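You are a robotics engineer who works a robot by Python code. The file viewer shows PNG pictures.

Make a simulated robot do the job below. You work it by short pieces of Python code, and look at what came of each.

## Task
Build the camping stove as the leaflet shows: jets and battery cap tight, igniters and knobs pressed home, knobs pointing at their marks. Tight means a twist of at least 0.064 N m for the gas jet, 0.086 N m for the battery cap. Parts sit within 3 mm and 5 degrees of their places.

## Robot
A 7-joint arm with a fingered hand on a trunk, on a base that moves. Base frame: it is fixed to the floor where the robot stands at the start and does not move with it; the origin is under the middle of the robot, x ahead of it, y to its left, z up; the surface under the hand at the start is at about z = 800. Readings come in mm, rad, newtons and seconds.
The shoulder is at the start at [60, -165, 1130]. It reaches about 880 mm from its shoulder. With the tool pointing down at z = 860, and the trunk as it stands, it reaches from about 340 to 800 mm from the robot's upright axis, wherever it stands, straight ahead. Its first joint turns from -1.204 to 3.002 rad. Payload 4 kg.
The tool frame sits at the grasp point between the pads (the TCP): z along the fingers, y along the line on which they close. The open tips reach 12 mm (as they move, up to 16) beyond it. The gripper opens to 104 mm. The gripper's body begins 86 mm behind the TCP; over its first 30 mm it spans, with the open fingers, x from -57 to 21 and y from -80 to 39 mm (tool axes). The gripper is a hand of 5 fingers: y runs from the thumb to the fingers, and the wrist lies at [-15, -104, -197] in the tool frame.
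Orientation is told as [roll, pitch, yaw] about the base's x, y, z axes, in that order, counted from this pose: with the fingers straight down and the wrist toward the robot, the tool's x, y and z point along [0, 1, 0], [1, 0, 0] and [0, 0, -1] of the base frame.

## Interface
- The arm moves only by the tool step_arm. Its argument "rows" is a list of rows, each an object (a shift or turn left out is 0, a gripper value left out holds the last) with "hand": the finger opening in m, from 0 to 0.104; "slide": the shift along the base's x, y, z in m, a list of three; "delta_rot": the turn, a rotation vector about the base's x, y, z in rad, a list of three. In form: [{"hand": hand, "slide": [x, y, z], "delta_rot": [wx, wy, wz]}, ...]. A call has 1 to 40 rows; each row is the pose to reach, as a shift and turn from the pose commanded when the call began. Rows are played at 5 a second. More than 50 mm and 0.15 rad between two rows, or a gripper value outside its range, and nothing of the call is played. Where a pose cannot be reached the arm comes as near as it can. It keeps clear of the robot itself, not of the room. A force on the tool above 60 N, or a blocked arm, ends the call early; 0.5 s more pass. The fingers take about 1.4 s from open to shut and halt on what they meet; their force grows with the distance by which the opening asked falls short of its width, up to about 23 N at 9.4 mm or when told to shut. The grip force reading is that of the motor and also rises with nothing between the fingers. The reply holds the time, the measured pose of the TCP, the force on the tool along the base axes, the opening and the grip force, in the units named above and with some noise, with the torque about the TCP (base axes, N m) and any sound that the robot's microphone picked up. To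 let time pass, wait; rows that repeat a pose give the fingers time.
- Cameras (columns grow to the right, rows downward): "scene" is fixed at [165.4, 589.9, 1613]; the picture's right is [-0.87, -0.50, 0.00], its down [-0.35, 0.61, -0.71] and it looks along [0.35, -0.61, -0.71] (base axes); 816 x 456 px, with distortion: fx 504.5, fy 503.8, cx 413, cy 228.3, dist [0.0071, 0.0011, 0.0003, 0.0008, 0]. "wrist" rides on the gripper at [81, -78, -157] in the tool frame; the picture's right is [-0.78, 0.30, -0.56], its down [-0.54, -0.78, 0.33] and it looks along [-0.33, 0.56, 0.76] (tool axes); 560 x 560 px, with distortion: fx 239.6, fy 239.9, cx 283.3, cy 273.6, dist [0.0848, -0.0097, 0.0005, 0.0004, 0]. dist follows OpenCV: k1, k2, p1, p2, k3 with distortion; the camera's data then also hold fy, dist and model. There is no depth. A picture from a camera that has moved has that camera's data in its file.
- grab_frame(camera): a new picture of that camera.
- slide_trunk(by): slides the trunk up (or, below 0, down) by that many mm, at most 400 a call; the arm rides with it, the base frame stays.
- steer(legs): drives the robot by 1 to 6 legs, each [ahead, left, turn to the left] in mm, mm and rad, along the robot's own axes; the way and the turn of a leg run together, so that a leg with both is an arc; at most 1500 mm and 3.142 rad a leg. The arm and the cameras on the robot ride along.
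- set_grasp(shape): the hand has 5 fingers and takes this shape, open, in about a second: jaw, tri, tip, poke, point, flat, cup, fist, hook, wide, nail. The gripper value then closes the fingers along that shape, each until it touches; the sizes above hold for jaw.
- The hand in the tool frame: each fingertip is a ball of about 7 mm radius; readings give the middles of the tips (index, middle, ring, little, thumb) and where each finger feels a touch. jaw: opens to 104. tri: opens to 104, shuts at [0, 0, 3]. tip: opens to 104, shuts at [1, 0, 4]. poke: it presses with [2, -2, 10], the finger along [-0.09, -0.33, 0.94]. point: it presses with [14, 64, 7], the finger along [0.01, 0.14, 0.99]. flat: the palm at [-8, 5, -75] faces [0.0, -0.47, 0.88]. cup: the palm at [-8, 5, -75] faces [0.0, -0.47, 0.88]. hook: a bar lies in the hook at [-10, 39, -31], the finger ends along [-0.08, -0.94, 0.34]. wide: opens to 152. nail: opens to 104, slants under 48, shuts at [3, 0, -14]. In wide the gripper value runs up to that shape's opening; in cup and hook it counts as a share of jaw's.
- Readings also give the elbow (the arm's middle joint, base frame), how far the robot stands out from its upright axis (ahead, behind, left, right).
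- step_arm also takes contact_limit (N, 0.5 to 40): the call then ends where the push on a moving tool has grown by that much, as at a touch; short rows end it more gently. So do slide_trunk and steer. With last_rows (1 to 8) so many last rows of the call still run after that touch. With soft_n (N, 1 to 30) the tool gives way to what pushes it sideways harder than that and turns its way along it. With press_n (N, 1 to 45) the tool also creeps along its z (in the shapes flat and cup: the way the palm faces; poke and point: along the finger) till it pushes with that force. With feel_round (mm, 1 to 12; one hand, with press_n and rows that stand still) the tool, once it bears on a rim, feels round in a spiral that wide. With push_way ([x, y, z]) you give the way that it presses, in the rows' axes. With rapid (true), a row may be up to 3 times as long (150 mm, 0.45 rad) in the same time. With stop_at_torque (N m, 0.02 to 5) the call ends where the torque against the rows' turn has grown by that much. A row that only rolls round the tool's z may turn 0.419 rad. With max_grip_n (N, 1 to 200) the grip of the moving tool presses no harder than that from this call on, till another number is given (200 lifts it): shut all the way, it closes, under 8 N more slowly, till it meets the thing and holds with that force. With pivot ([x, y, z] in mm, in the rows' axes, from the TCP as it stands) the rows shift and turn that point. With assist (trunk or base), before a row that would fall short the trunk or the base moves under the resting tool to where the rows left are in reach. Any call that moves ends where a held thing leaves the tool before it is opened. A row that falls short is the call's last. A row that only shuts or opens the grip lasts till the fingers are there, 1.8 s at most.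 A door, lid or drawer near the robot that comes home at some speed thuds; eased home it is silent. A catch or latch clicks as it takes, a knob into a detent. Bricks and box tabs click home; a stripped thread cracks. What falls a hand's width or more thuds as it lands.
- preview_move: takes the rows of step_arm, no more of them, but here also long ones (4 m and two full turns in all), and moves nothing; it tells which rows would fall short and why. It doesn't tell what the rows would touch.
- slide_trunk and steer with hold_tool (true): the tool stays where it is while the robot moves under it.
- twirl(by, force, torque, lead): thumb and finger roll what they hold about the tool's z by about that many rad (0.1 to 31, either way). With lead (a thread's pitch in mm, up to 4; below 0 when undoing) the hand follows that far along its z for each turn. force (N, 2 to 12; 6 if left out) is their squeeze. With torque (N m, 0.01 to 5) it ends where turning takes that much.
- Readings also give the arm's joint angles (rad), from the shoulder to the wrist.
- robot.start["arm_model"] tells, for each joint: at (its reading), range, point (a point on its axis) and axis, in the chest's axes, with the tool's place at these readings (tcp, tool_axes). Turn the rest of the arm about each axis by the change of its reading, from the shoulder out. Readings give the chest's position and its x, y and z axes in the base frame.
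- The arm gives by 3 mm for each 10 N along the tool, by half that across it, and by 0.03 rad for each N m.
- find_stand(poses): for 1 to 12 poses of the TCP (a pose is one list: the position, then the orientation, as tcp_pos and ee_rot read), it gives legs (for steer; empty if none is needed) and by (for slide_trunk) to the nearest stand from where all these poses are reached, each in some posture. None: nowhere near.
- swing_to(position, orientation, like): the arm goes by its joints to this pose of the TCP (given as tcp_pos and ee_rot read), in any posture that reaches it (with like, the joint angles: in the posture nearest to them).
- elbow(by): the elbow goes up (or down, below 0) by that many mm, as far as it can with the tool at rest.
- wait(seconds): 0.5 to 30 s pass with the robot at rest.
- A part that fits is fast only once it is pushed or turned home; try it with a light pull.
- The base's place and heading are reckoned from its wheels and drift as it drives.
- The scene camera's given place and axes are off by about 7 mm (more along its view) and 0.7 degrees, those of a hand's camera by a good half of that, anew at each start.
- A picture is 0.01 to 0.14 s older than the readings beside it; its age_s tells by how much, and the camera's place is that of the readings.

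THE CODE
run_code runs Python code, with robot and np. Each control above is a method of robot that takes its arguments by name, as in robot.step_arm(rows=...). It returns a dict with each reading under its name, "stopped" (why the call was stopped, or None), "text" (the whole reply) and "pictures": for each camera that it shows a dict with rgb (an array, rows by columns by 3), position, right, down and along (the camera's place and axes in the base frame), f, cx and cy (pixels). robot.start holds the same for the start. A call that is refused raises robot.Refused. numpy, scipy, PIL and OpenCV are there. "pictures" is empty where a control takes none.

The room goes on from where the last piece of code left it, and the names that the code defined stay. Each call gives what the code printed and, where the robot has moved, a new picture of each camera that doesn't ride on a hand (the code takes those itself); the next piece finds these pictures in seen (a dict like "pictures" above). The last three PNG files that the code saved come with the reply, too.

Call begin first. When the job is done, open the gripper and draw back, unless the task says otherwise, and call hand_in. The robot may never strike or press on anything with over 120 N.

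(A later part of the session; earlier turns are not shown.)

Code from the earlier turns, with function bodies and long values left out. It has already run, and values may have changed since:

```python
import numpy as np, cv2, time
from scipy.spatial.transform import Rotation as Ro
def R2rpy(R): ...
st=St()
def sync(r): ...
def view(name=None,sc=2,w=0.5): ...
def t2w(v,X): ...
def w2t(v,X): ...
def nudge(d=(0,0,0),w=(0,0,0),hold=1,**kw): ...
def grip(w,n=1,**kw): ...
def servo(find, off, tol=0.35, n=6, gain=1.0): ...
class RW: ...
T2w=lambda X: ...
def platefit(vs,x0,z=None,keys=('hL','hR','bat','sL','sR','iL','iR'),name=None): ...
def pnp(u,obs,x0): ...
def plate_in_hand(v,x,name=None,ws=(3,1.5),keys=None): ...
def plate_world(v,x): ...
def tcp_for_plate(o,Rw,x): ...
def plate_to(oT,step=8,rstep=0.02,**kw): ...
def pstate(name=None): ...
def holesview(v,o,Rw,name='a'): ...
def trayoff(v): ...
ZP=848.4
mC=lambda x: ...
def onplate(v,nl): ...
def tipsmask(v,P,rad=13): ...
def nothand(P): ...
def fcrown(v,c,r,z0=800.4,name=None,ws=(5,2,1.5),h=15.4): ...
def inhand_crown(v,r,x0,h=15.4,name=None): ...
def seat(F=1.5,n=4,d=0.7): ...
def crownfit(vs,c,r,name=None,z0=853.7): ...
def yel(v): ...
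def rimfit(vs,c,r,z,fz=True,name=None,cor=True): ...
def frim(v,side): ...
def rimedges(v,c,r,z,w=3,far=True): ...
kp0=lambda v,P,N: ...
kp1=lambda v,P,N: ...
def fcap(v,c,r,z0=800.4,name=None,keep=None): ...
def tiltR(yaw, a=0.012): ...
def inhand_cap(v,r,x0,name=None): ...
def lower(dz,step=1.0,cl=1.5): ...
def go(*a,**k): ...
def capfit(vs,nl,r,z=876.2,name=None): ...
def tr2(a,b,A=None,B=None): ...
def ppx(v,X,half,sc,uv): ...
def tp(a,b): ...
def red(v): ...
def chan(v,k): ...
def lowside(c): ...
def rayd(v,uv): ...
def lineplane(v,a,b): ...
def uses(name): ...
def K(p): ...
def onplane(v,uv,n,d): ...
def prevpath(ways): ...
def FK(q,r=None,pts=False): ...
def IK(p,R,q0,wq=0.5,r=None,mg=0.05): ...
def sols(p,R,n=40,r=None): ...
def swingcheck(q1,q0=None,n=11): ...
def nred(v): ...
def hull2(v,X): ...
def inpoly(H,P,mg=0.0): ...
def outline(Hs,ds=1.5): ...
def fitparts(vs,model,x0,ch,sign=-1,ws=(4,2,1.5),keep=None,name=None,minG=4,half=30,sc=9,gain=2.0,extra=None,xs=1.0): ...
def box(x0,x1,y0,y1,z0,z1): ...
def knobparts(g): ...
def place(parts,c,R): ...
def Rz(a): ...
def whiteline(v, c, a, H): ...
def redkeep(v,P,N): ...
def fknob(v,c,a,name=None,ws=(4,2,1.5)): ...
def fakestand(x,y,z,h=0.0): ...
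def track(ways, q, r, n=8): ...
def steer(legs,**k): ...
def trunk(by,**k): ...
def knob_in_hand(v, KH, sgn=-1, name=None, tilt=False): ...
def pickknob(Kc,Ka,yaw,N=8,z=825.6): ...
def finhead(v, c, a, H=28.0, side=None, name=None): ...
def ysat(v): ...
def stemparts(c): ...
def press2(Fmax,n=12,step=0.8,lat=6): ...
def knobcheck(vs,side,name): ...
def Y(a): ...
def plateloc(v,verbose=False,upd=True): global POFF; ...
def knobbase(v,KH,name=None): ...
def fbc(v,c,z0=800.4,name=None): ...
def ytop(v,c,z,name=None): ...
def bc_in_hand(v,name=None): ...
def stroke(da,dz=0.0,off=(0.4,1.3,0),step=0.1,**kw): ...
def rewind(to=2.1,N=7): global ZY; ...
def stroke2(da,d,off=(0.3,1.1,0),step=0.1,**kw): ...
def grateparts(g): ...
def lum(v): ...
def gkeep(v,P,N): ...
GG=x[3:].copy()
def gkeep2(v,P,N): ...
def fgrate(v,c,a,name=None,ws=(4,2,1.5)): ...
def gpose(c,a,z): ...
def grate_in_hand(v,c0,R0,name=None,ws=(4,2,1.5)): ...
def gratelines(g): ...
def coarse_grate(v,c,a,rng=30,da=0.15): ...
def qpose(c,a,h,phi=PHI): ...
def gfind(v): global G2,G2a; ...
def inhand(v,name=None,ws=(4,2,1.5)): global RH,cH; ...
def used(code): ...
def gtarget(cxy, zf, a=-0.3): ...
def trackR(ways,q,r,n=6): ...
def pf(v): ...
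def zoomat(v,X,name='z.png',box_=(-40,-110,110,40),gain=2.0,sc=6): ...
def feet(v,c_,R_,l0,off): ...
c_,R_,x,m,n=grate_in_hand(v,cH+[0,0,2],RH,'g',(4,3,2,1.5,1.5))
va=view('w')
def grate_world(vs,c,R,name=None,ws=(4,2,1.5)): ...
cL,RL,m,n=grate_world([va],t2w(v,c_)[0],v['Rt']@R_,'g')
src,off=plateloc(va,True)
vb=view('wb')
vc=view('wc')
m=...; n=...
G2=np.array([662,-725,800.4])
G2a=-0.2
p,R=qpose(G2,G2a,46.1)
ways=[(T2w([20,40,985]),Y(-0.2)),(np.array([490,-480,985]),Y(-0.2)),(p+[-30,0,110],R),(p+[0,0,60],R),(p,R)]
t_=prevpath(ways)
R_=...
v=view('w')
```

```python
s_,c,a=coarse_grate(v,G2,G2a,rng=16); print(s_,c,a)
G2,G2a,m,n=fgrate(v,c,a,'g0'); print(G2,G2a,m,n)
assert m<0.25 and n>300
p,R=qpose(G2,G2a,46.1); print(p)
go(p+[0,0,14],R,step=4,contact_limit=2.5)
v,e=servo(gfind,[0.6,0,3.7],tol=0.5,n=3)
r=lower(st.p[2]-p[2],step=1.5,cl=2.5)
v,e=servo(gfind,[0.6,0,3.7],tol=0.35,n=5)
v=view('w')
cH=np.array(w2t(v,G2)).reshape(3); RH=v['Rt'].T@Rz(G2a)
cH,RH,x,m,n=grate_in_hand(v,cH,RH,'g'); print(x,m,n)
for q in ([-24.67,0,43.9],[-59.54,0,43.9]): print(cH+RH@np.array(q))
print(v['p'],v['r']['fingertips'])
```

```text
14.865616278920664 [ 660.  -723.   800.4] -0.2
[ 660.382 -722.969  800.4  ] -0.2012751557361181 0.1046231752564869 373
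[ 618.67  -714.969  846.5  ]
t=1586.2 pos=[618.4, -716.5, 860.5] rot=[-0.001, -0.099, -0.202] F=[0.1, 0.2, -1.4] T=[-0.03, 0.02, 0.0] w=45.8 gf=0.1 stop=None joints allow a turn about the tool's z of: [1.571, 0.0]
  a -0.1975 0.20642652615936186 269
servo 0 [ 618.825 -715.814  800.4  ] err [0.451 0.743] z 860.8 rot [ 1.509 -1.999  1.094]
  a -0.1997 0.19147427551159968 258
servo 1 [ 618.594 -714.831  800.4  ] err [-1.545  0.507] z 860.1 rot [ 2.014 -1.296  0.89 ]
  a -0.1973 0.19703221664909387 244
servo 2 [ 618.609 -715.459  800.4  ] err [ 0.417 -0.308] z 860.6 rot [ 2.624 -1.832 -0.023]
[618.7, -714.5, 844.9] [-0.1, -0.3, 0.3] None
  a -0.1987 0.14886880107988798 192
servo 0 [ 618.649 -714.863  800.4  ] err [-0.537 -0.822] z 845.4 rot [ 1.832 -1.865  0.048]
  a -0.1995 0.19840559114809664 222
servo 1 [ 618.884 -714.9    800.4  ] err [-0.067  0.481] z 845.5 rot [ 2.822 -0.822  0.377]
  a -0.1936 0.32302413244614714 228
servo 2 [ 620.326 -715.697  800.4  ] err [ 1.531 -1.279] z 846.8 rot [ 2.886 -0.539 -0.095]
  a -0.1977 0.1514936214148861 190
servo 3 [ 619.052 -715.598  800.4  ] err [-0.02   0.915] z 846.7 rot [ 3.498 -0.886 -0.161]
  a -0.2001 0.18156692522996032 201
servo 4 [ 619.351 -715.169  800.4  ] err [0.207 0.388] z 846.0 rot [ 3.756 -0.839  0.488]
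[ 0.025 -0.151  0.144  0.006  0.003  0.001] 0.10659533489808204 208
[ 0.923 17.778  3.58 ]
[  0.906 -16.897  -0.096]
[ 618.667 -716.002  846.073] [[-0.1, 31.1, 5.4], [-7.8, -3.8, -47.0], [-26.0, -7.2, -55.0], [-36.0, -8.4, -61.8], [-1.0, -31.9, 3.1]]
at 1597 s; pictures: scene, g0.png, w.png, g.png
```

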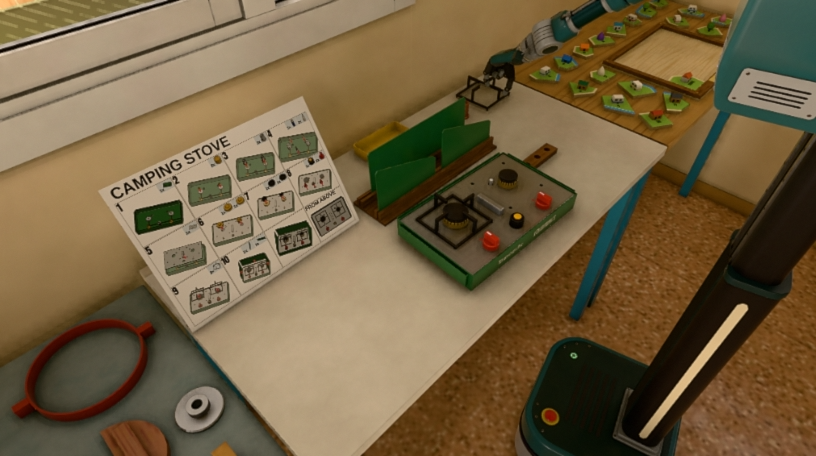

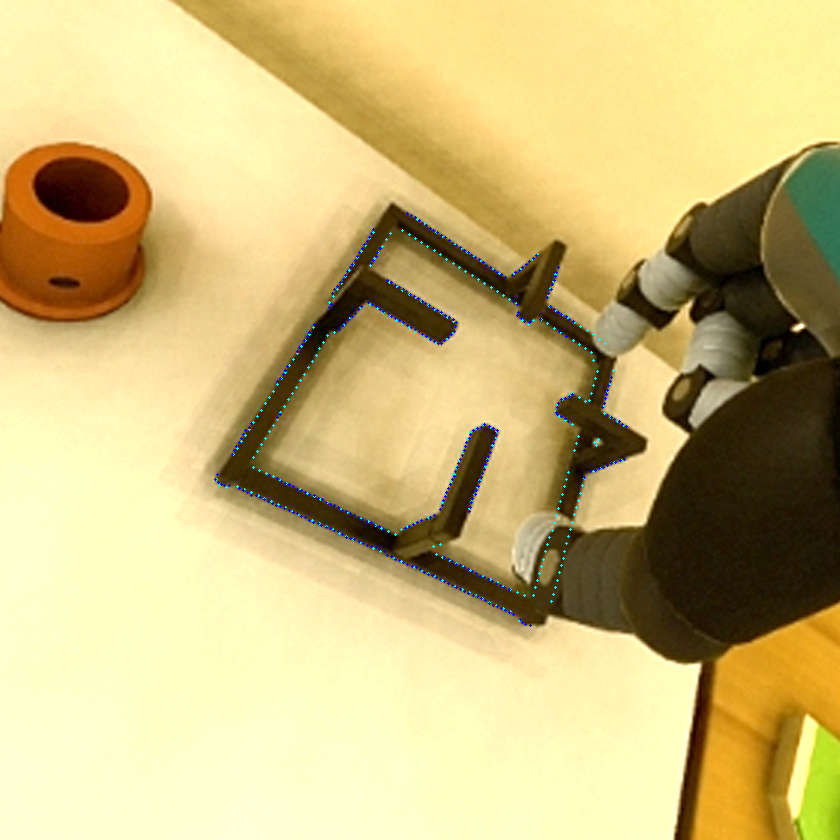

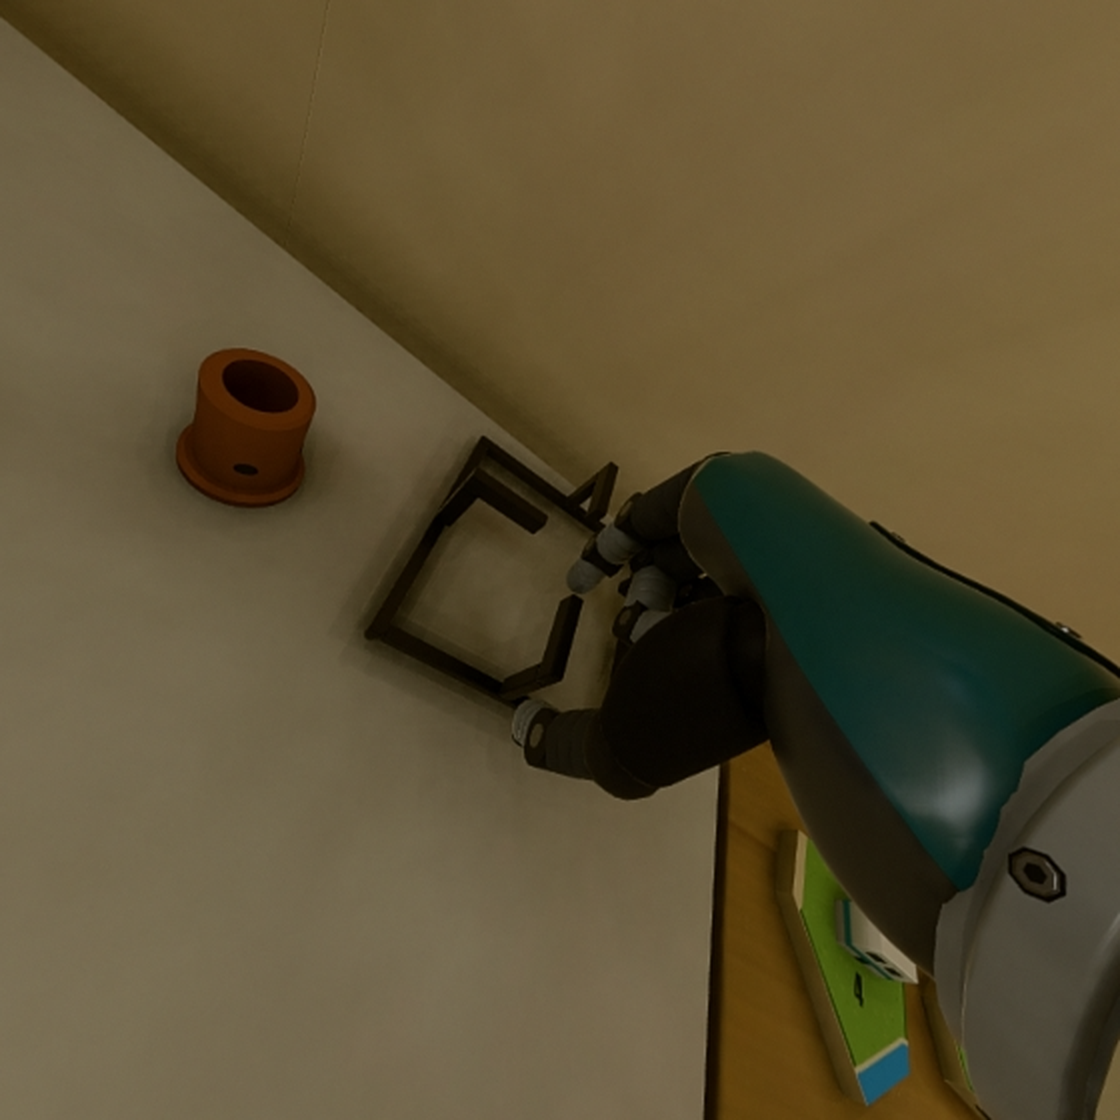

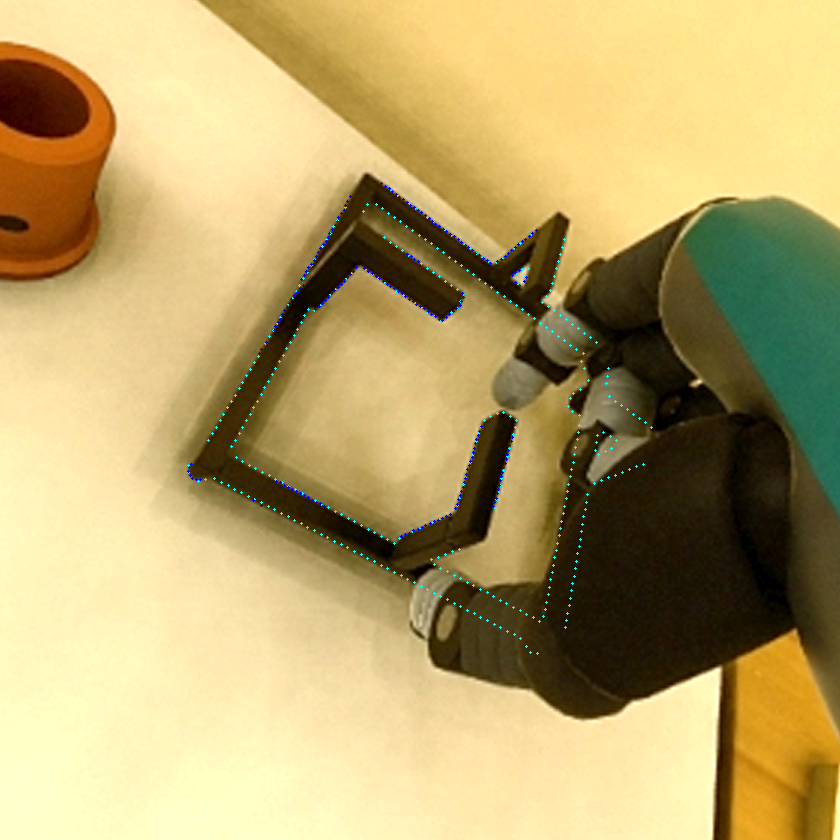

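```python
grip(38,1)
r=grip(0,3,max_grip_n=15)
v=view(); inhand(v); print(v['r']['fingertips'],v['r']['touch'])
assert 29<v['r']['width']<32
sync(st.last)
r=go(st.p+[0,0,7],step=1.5)
for i in range(3):
    v=view('w',w=1.0); cw,Rw=inhand(v,'g'); print(cw, v['r'].get('touch'))
```

```text
t=1597.7 pos=[618.3, -716.0, 845.6] rot=[-0.004, -0.1, -0.202] F=[0.2, -0.5, -0.1] T=[0.01, -0.02, 0.0] w=37.3 gf=0.1 stop=None mean force: [-0.17, -0.12, -0.26] | joints allow a turn about the tool's z of: [1.571, 0.0]
t=1599.2 pos=[618.4, -715.7, 845.6] rot=[-0.001, -0.099, -0.199] F=[1.0, 0.6, 0.1] T=[0.04, 0.02, 0.02] w=26.7 gf=15.1 stop=None mean force: [0.25, -0.11, 0.05] | touch: [[-0.5, 17.8, 4.0], -, -, -, [0.1, -18.5, 3.6]] | joints allow a turn about the tool's z of: [1.571, 0.0]
t 1599.7 c [ 0.675 37.138 49.661] tip [ 0.481 17.204  3.418] w rot [-0.203  0.006  0.004] m 0.11 199 F [0.64, 0.31, -0.3] 26.7
[[0.0, 21.8, 4.2], [-7.7, -3.3, -58.9], [-24.6, -5.8, -64.1], [-36.9, -5.5, -70.4], [-0.9, -23.3, 2.5]] [[-1.3, 18.1, 4.0], None, None, None, [0.4, -18.4, 4.2]]
Traceback (most recent call last):
  File "code218", line 4, in <module>
    assert 29<v['r']['width']<32
           ^^^^^^^^^^^^^^^^^^^^^
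AssertionError
at 1600 s; pictures: scene
```

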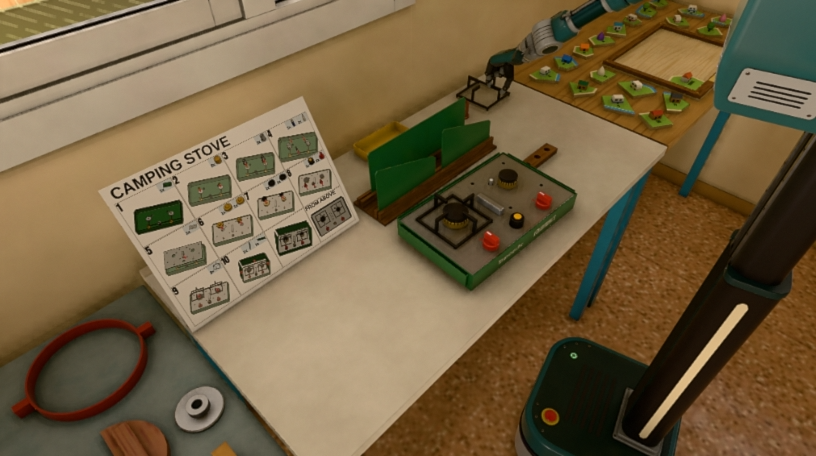

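```python
sync(st.last)
r=go(st.p+[0,0,7],step=1.5)
for i in range(3):
    v=view('w',w=1.0); cw,Rw=inhand(v,'g'); print(cw, v['r'].get('touch'),v['r']['fingertips'][0],v['r']['fingertips'][4])
```

```text
t=1600.9 pos=[618.8, -716.7, 851.7] rot=[-0.003, -0.097, -0.199] F=[-0.6, 0.1, -3.3] T=[0.05, 0.09, -0.02] w=27.2 gf=14.6 stop=None touch: [[-0.9, 17.4, 3.5], -, -, -, [-0.2, -18.5, 3.8]] | joints allow a turn about the tool's z of: [1.571, 0.0]
t 1601.9 c [-0.297 35.128 50.795] tip [ 0.411 16.818  3.891] w rot [-0.199  0.044 -0.018] m 0.122 262 F [-0.2, -0.15, -2.42] 27.2
[ 658.384 -724.53   804.652] [[-1.1, 17.1, 3.9], None, None, None, [-1.5, -17.8, 3.1]] [0.0, 21.8, 4.2] [-1.2, -22.6, 3.1]
t 1602.9 c [-0.243 35.117 50.707] tip [ 0.454 16.793  3.808] w rot [-0.199  0.044 -0.018] m 0.111 285 F [-0.18, 0.02, -2.23] 27.2
[ 658.262 -724.474  804.581] [[-1.1, 18.1, 4.5], None, None, None, [-1.2, -18.7, 2.7]] [0.0, 21.8, 4.2] [-1.2, -22.6, 3.1]
t 1603.9 c [-0.248 35.126 50.769] tip [ 0.424 16.805  3.867] w rot [-0.198  0.044 -0.018] m 0.113 279 F [-0.25, 0.05, -2.3] 27.2
[ 658.281 -724.485  804.575] [[-1.0, 18.2, 4.2], None, None, None, [-1.6, -18.8, 3.6]] [0.0, 21.8, 4.2] [-1.2, -22.6, 3.1]
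at 1604 s; pictures: scene, w.png, g.png
```

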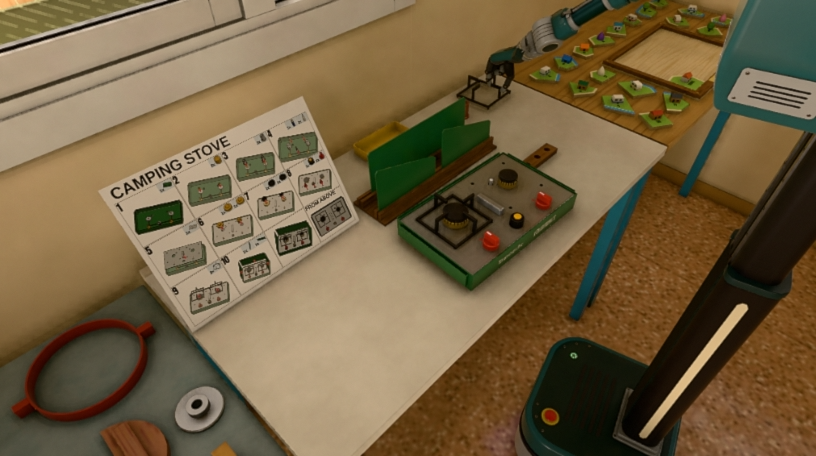

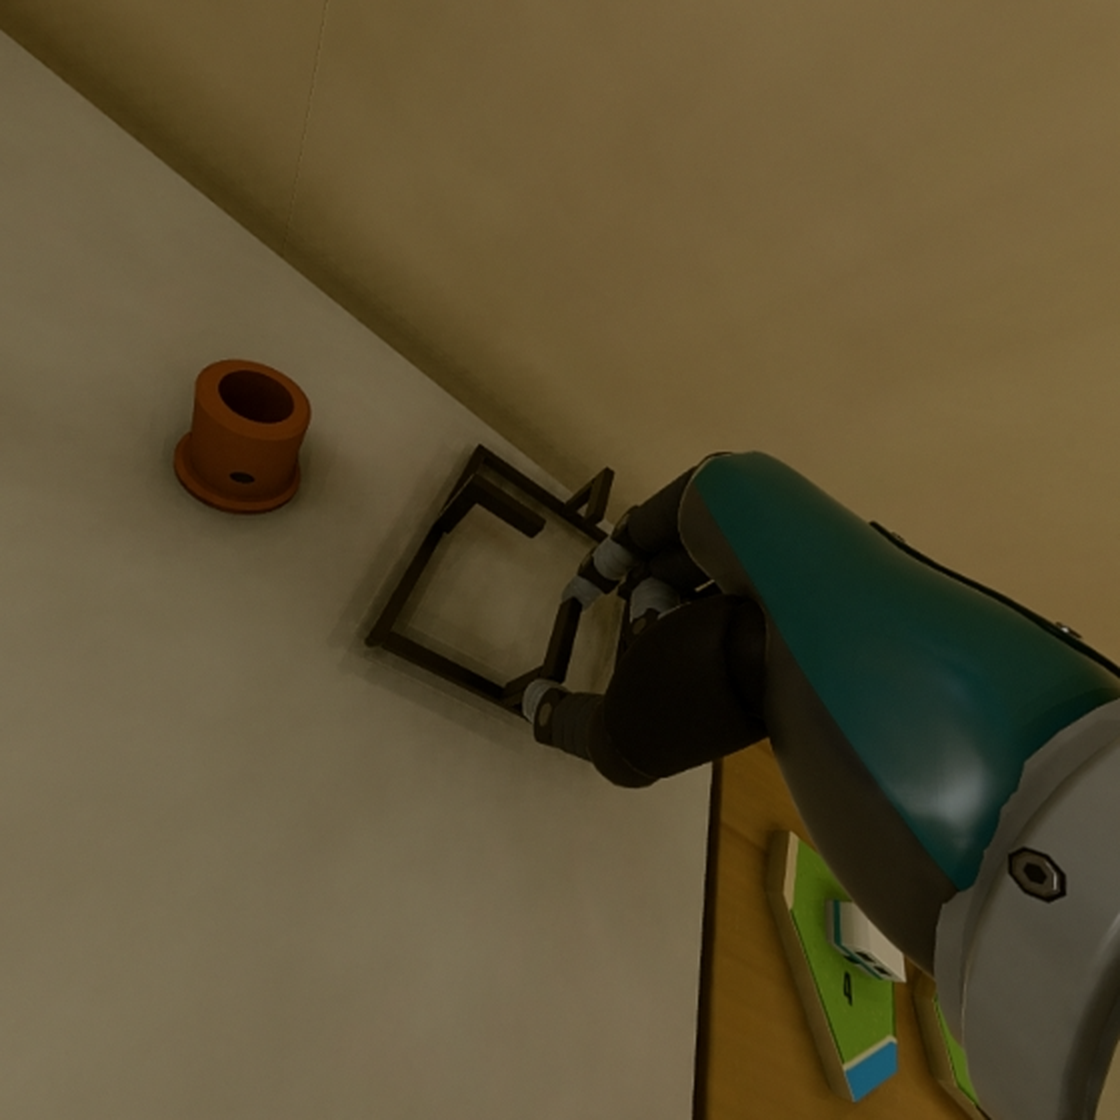

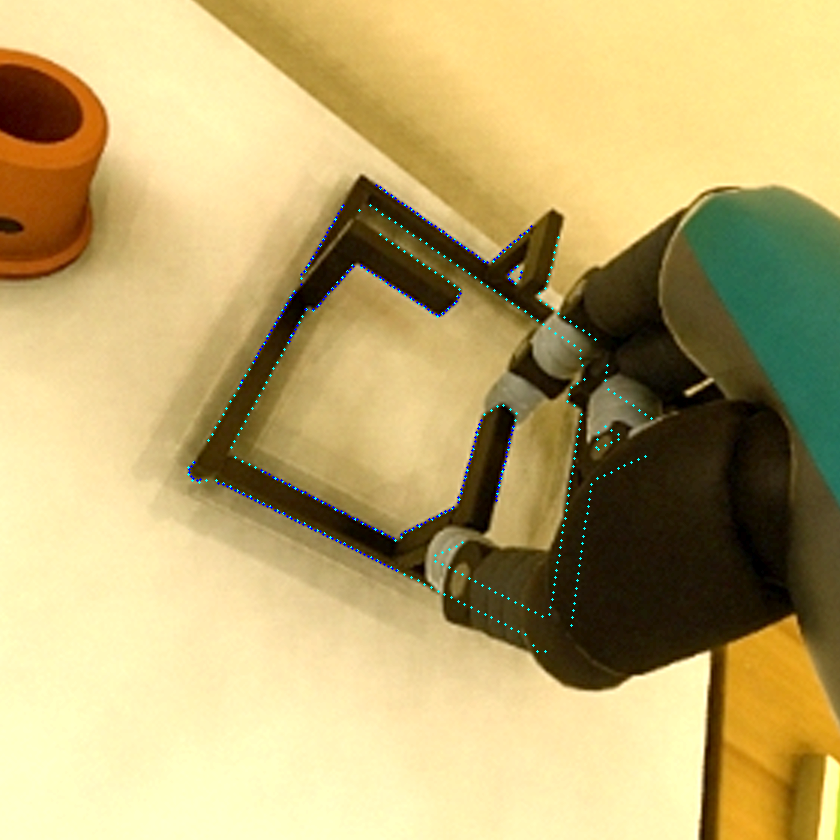

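```python
POFF=np.array([1.6,2.8])
cxy=T2w([0,-90.2,0])[:2]+POFF
p1,R1_=gtarget(cxy,912); p2,_=gtarget(cxy,862)
ways=[(np.r_[st.p[:2]-[10,0],p1[2]],st.R),(np.array([420,-620,p1[2]]),R1_),(np.array([385,-470,p1[2]]),R1_),(p1,R1_),(p2-[0,0,18],R1_)]
t_=prevpath(ways); assert 'every row' in t_
go(*ways[0],step=10)
v=view(); cw,Rw=inhand(v); cHo,RHo=cH.copy(),RH.copy()
for p_,R_ in ways[1:4]: go(p_,R_,step=15)
v=view('w'); print(v['r']['joint angles'],v['r']['touch'])
c_,R_,x,m,n=grate_in_hand(v,cH,RH,'g',(2.5,1.5,1.5)); print(x,m,n)
src,off=plateloc(v,True)
```

```text
every row is in reach
t=1607.2 pos=[608.4, -716.0, 958.3] rot=[-0.003, -0.097, -0.199] F=[0.0, -0.1, -1.9] T=[0.03, 0.1, 0.0] w=27.2 gf=15.6 stop=None touch: [[-1.3, 18.0, 4.1], -, -, -, [-0.9, -18.7, 3.2]] | joints allow a turn about the tool's z of: [2.094, 0.0]
t 1607.7 c [-1.892 34.798 51.043] tip [ 0.471 16.75   4.091] w rot [-0.195  0.05  -0.059] m 0.101 390 F [0.02, -0.27, -2.42] 27.2
t=1611.1 pos=[418.2, -620.0, 959.7] rot=[0.012, -0.136, -0.306] F=[0.5, -0.3, -2.5] T=[0.02, 0.08, 0.02] w=27.6 gf=15.0 stop=None touch: [[-0.1, 18.3, 4.4], -, -, -, [-0.2, -18.6, 2.6]] | joints allow a turn about the tool's z of: [1.92, -0.524]
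t=1613.9 pos=[383.9, -469.1, 959.1] rot=[0.014, -0.147, -0.307] F=[-0.5, -0.5, -3.4] T=[0.03, 0.09, 0.01] w=27.6 gf=14.7 stop=None touch: [[-0.6, 18.5, 3.8], -, -, -, [-0.9, -18.7, 3.3]] | joints allow a turn about the tool's z of: [1.222, -1.047]
t=1617.2 pos=[379.0, -298.5, 958.0] rot=[0.014, -0.142, -0.307] F=[0.4, -0.1, -2.5] T=[0.02, 0.09, 0.0] w=27.6 gf=15.0 stop=None touch: [[0.1, 17.8, 4.2], -, -, -, [-0.7, -19.5, 2.8]] | joints allow a turn about the tool's z of: [0.175, -1.92]
[0.827, 0.586, -1.752, 2.225, -0.012, -1.843, 1.948] [[-0.8, 18.0, 4.2], None, None, None, [-1.4, -19.0, 3.7]]
[-0.489 -0.048  0.339 -0.007 -0.012 -0.003] 0.1375277634453802 232
[[ -57.  -147.4]
 [ -57.   -33.1]
 [  57.3  -33.1]] [[1.894 2.668]
 [1.943 2.664]
 [2.219 2.801]]
at 1618 s; pictures: scene, w.png, g.png
```

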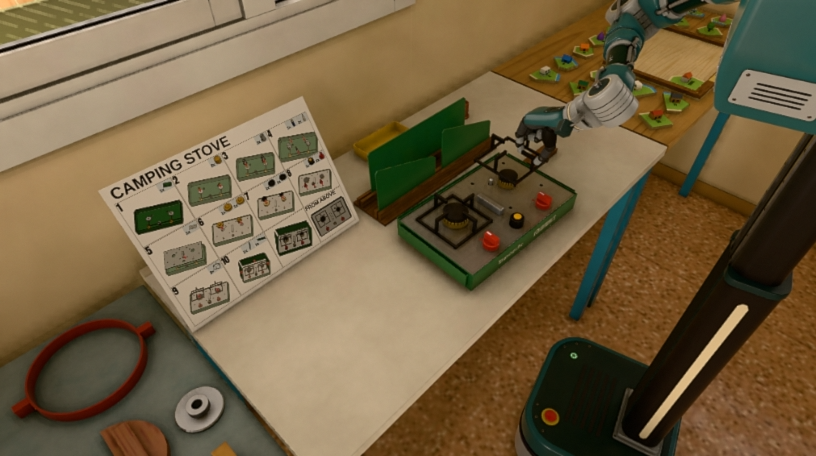

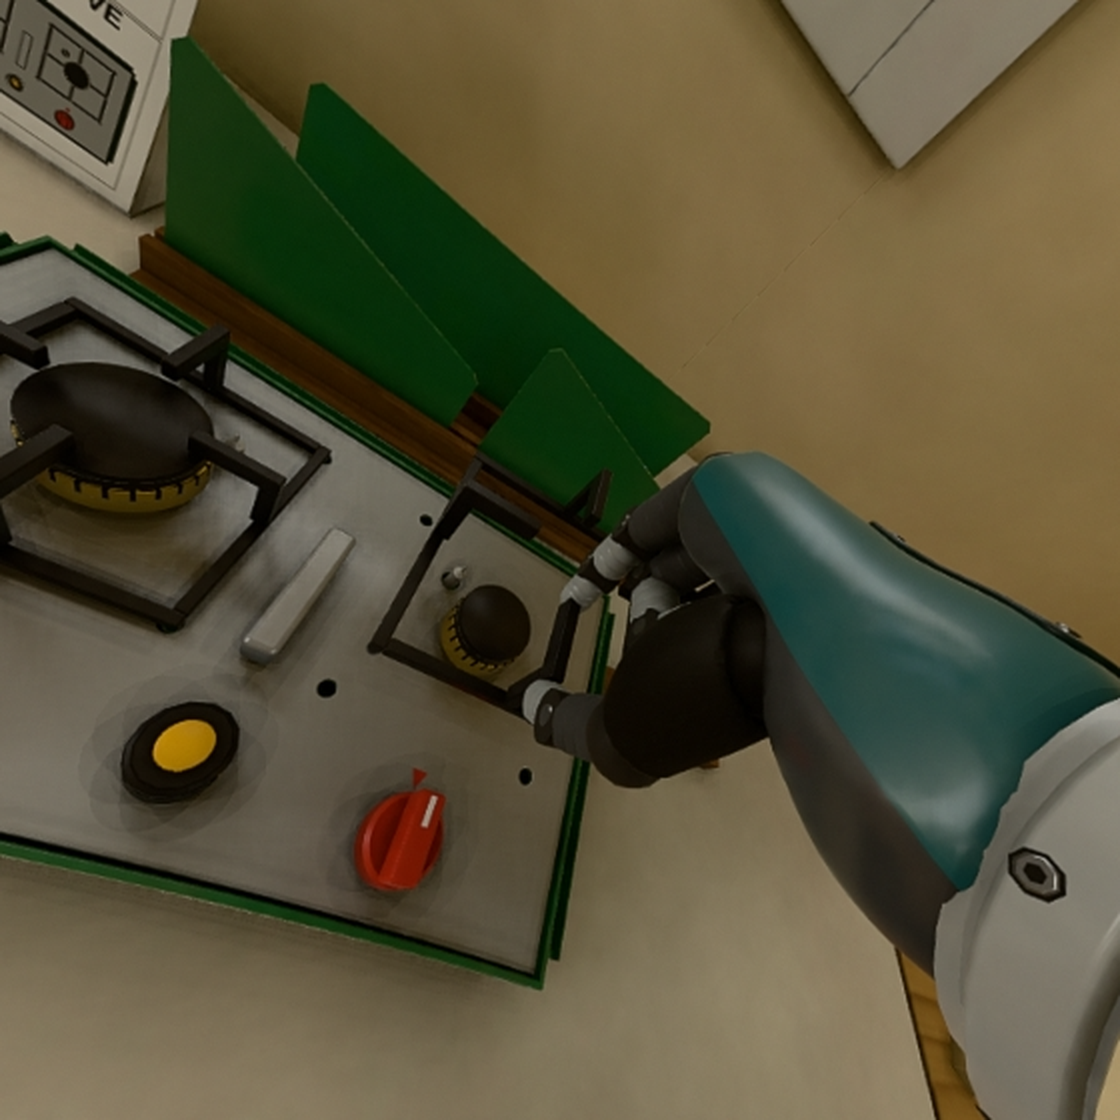

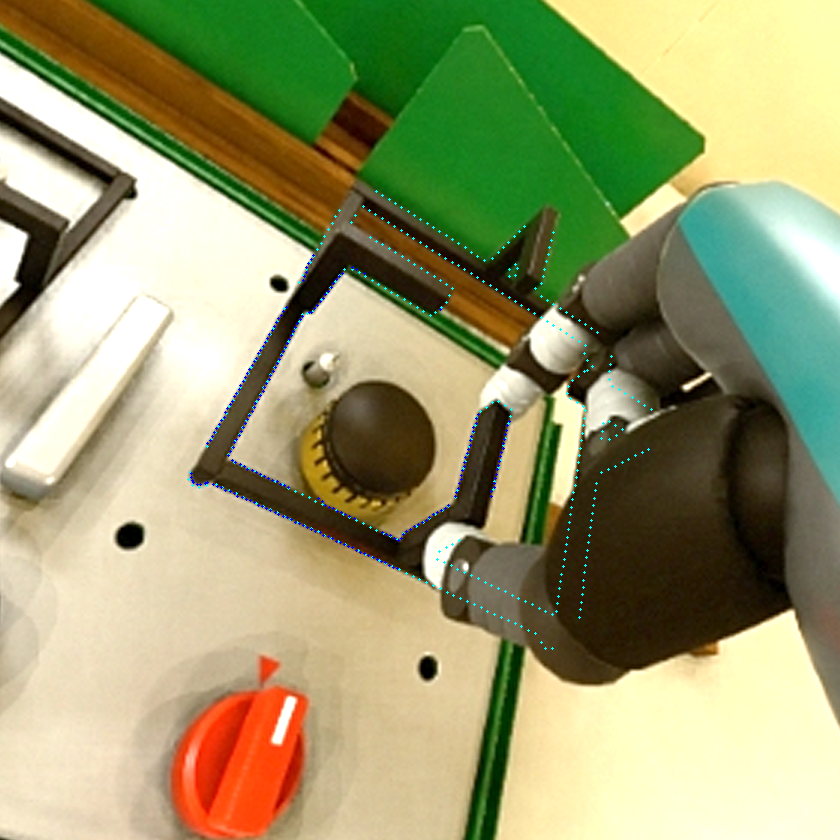

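```python
cH,RH=c_,R_
POFF=np.array([2.0,2.7]); cxy=T2w([0.15,-90.25,0])[:2]+POFF
p2,R1_=gtarget(cxy,863); print(R2rpy(R1_))
go(p2+[0,0,22],R1_,step=6)
r=go(p2,R1_,step=3,contact_limit=2.5)
v=view('w'); cw,Rw=inhand(v,'g',ws=(3,2,1.5,1.5)); print(cw,v['r']['joint angles'],v['r']['touch'])
src,off=plateloc(v,True); feet(v,cH,RH,-90.25,off.mean(0))
```

```text
[ 0.07  -0.138 -0.316]
t=1619.2 pos=[379.4, -299.7, 931.5] rot=[0.066, -0.141, -0.324] F=[-0.3, -0.6, -2.4] T=[0.01, 0.12, 0.02] w=27.6 gf=15.1 stop=None touch: [[-0.3, 17.7, 4.1], -, -, -, [-0.7, -18.8, 3.7]] | joints allow a turn about the tool's z of: [0.349, -1.92]
t=1621.3 pos=[380.5, -300.1, 909.8] rot=[0.066, -0.141, -0.324] F=[-0.9, -0.2, -2.5] T=[0.03, 0.1, 0.02] w=27.4 gf=14.0 stop=None touch: [[0.3, 16.9, 4.0], -, -, -, [0.1, -18.9, 4.5]] | joints allow a turn about the tool's z of: [0.524, -1.92]
t 1621.8 c [-3.907 34.384 51.096] tip [ 0.505 16.279  4.314] w rot [-0.326  0.003 -0.031] m 0.103 255 F [0.13, 0.07, -2.13] 27.5
[ 419.346 -313.341  864.387] [0.761, 0.6, -1.792, 2.11, -0.105, -1.7, 2.03] [[-1.4, 16.9, 3.6], None, None, None, [-1.4, -19.2, 4.7]]
[[-57.  -33.1]] [[1.916 3.02 ]]
(-1, 1) foot-hole (n,l,z) [ 1.906 -0.85  14.376]
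(1, 1) foot-hole (n,l,z) [ 1.569 -3.752 14.057]
(1, -1) foot-hole (n,l,z) [-1.321 -3.36  17.598]
(-1, -1) foot-hole (n,l,z) [-0.984 -0.459 17.917]
at 1622 s; pictures: scene, w.png, g.png
```

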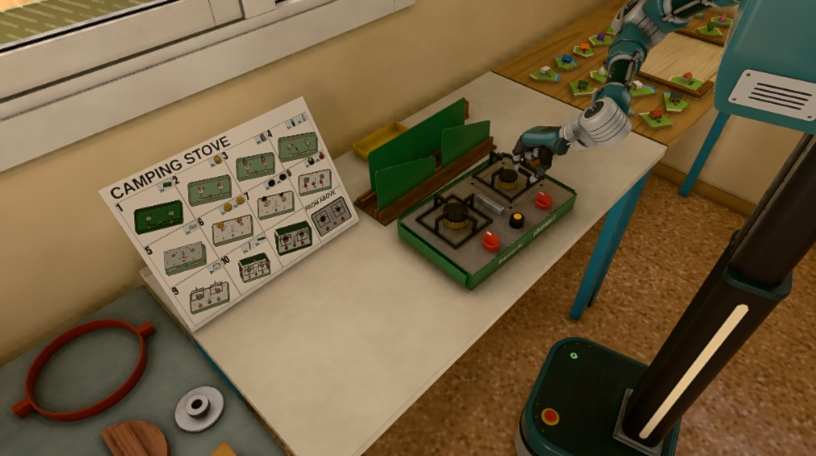

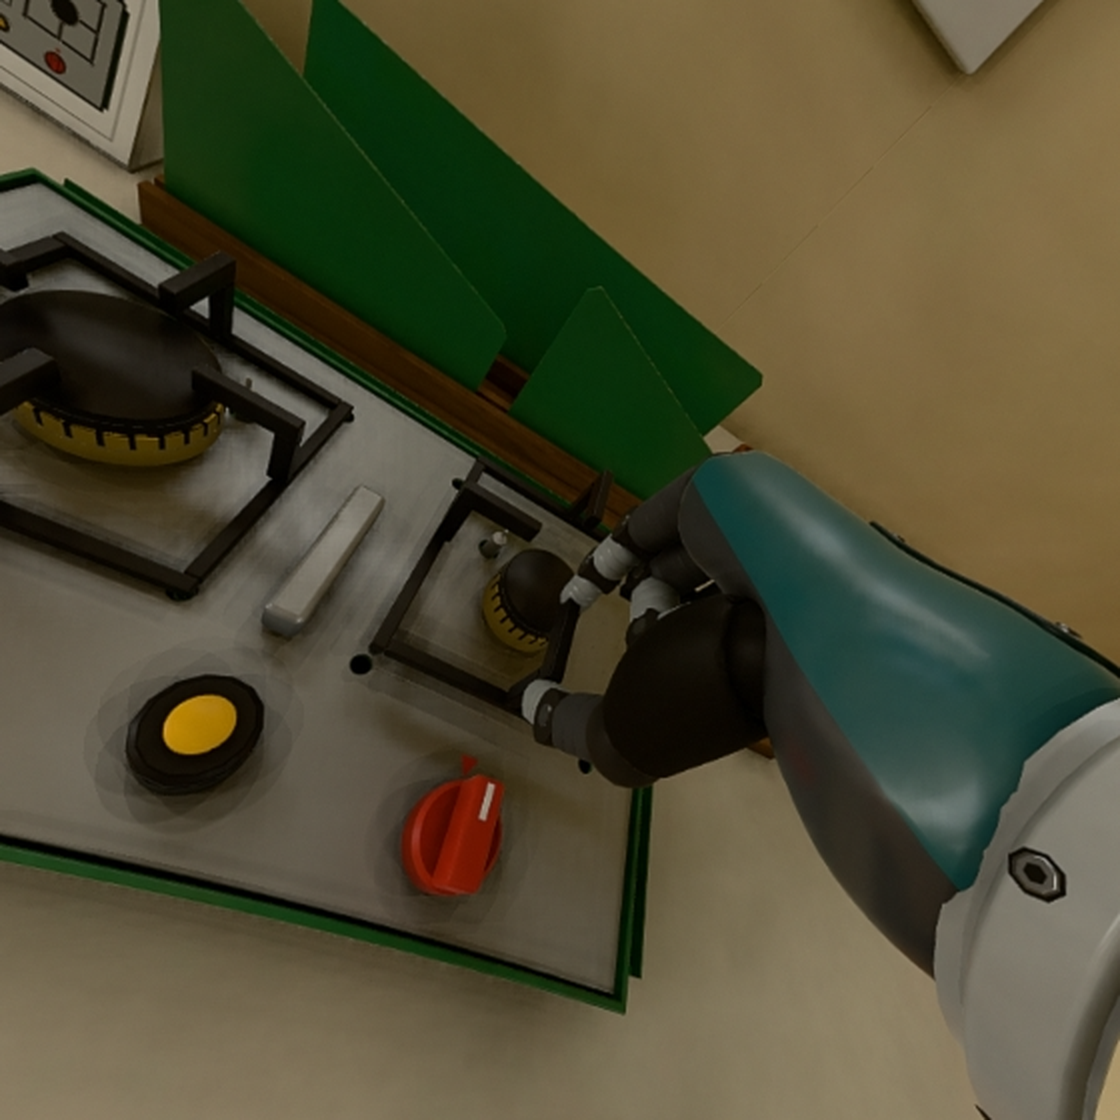

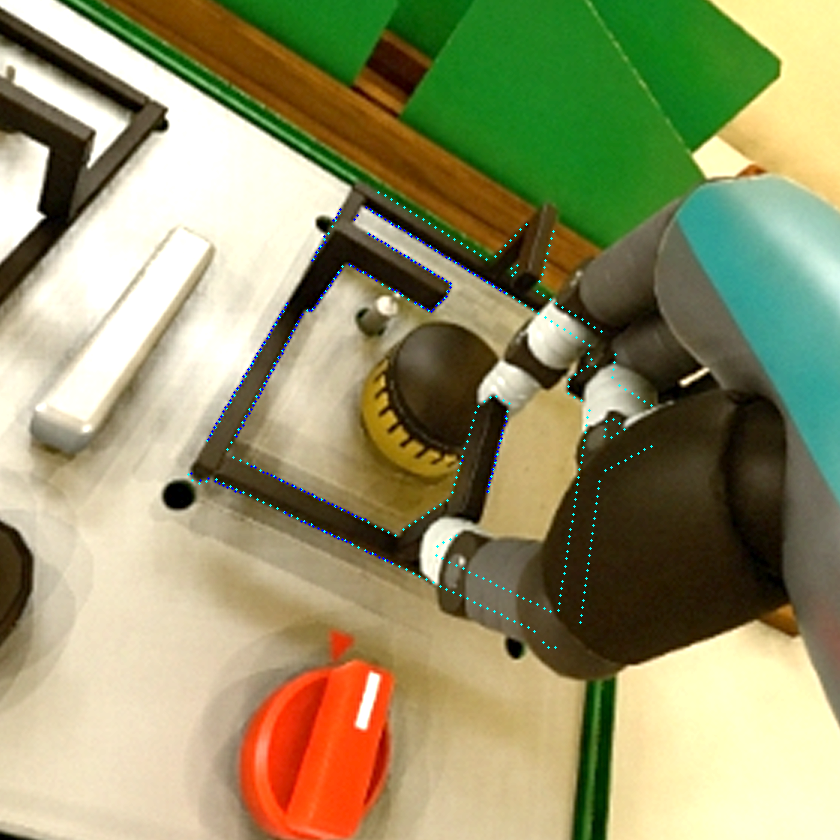

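```python
def galign(l0,n=4,aim=(0,0),dz=0.0,tol=0.45):
    global cH,RH
    for i in range(n):
        v=view(); cH,RH,x,m,n_=grate_in_hand(v,cH,RH,None,(2.5,1.5,1.5))
        src,off=plateloc(v); w=1/(np.linalg.norm(src-np.array([-57,l0+57]),axis=1)+40)**2; o=(off*w[:,None]).sum(0)/w.sum()
        cw=t2w(v,cH)[0]; Rw=v['Rt']@RH; ey=-0.299-Ro.from_matrix(Rw).as_euler('ZYX')[0]
        e=T2w([0.15+aim[0],l0+aim[1],0])[:2]+o-cw[:2]
        print(i,'e',Rz(0.3)[:2,:2]@e,'ey',round(ey,4),'z',round(cw[2],1),'eul',Ro.from_matrix(Rw).as_euler('ZYX'),len(src),round(m,2))
        if (np.linalg.norm(e)<tol and abs(ey)<0.005) or i==n-1: break
        d=np.r_[e,dz if i==0 else 0]; 
        if abs(ey)<0.004: ey=0
        d=d-np.cross([0,0,ey],cw-v['p'])
        nudge(d,[0,0,ey])
    sync(st.last); return v,o
v,o=galign(-90.25,5,aim=(0,-0.6),dz=-4)
feet(v,cH,RH,-90.25,o)
```

```text
0 e [-0.293  1.278] ey 0.0251 z 864.4 eul [-0.324  0.002 -0.027] 1 0.11
1 e [-0.055 -0.364] ey -0.0024 z 860.2 eul [-0.297  0.007 -0.025] 1 0.11
(-1, 1) foot-hole (n,l,z) [ 0.001 -0.6   10.74 ]
(1, 1) foot-hole (n,l,z) [-0.303 -0.209  9.967]
(1, -1) foot-hole (n,l,z) [ 0.108  0.129 12.874]
(-1, -1) foot-hole (n,l,z) [ 0.412 -0.263 13.647]
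at 1623 s; pictures: scene
```

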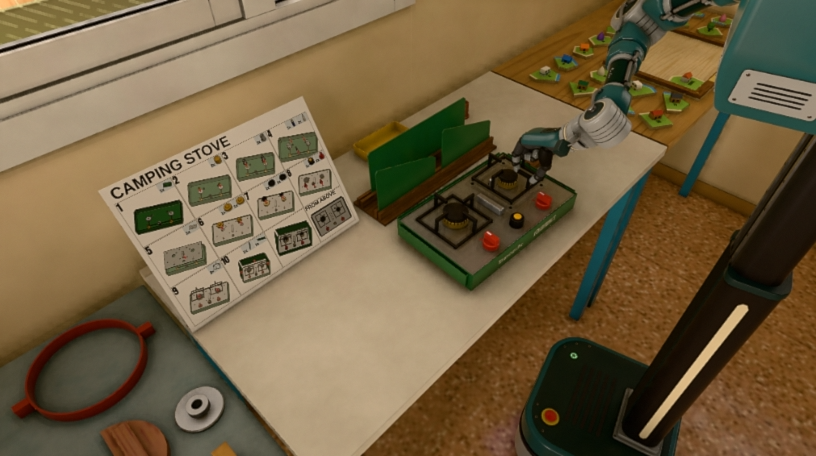

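```python
r=nudge([0,0,-4],hold=0,contact_limit=2); r=nudge([0,0,-4],hold=1,contact_limit=2)
v=view('w'); cH,RH,x,m,n_=grate_in_hand(v,cH,RH,None,(2.5,1.5,1.5)); print(x,m,v['r']['mean force'])
try: src,off=plateloc(v,True); o=off.mean(0)
except Exception as e: print(e)
feet(v,cH,RH,-90.25,o)
zoomat(v,T2w([-57,-33.1,ZP]))
```

```text
[-0.115 -0.117 -0.05   0.003 -0.004  0.001] 0.1039319350353729 [-0.06, -0.2, -2.34]
no holes
(-1, 1) foot-hole (n,l,z) [-0.611 -1.037  2.574]
(1, 1) foot-hole (n,l,z) [-0.919 -0.714  1.278]
(1, -1) foot-hole (n,l,z) [-0.559 -0.367  4.532]
(-1, -1) foot-hole (n,l,z) [-0.251 -0.69   5.828]
at 1625 s; pictures: scene, w.png, z.png
```

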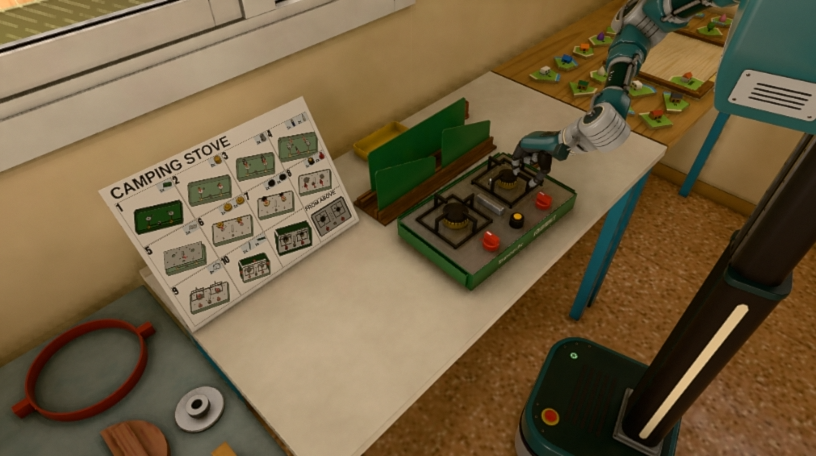

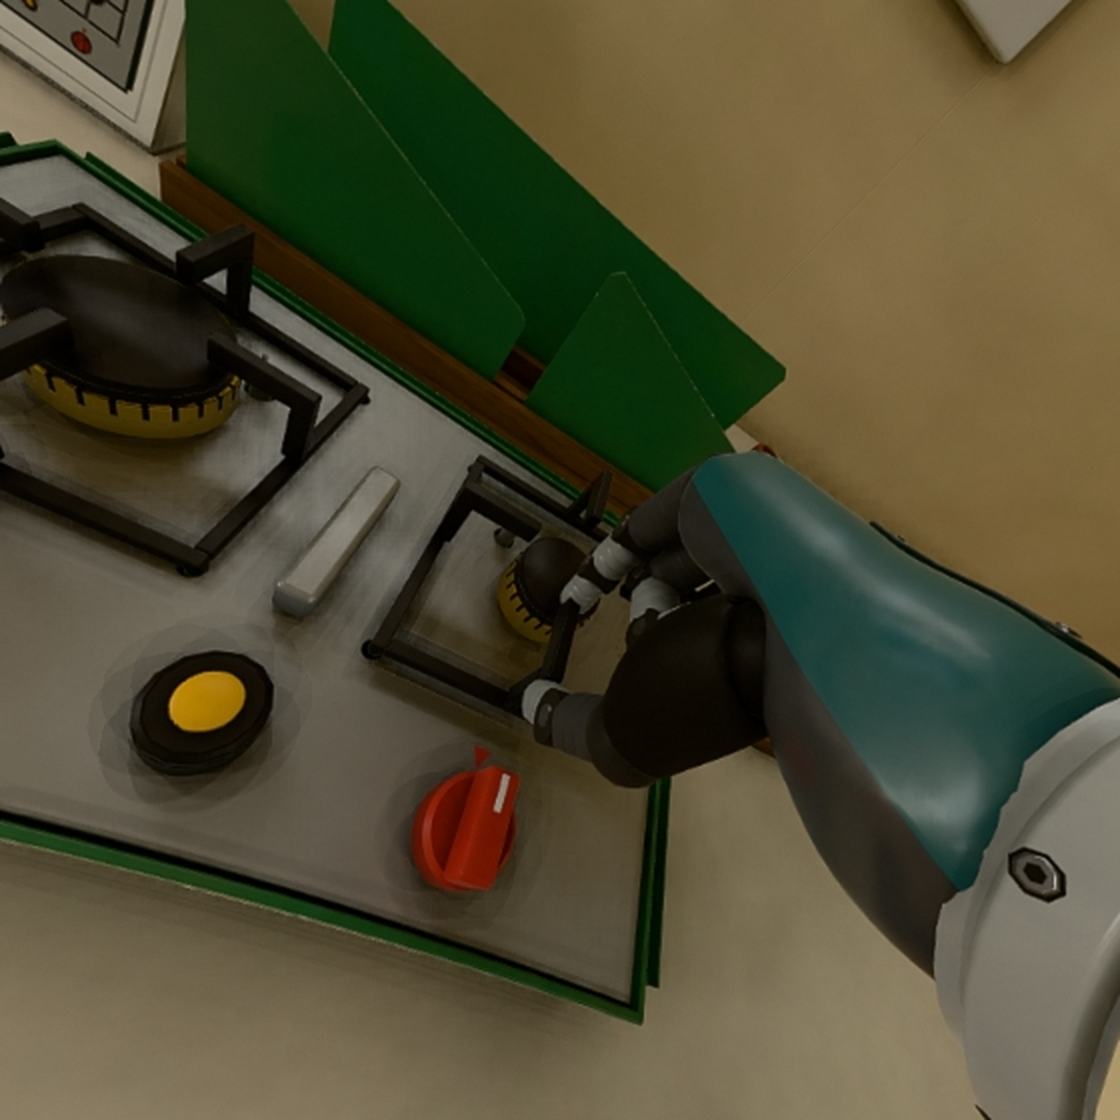

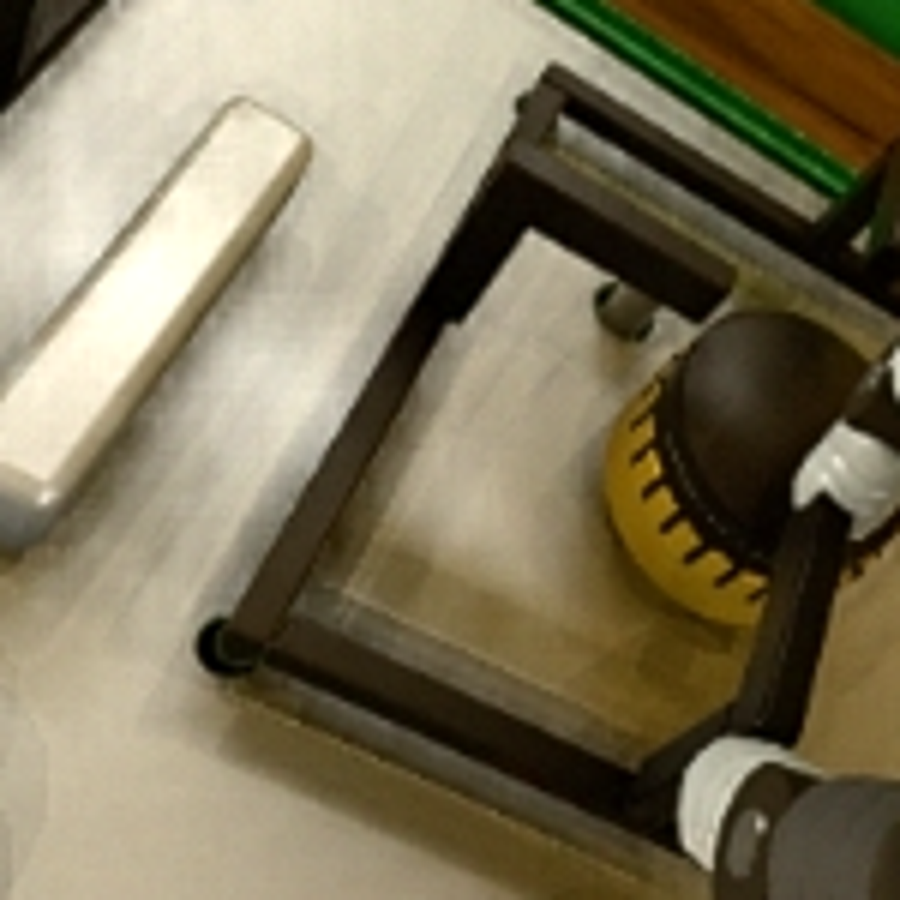

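```python
r=nudge(Rz(-0.3)@np.array([0.5,0.7,-1.0]),hold=1,contact_limit=1.8)
r=nudge([0,0,-3.2],hold=1,contact_limit=1.5)
v=view('w'); cH,RH,x,m,n_=grate_in_hand(v,cH,RH,None,(3,2,1.5,1.5)); print(x,m,v['r']['mean force'],v['r']['touch'])
feet(v,cH,RH,-90.25,o)
zoomat(v,T2w([-57,-33.1,ZP]))
```

```text
[-0.066  0.182  0.322 -0.001  0.001 -0.002] 0.19523634396084333 [0.22, 0.03, -2.31] [[-1.0, 16.9, 3.5], None, None, None, [-0.6, -19.2, 3.4]]
(-1, 1) foot-hole (n,l,z) [ 0.916 -0.881 -2.81 ]
(1, 1) foot-hole (n,l,z) [ 0.609 -0.451 -3.973]
(1, -1) foot-hole (n,l,z) [ 1.071 -0.107 -0.81 ]
(-1, -1) foot-hole (n,l,z) [ 1.377 -0.536  0.352]
at 1627 s; pictures: scene, w.png, z.png
```

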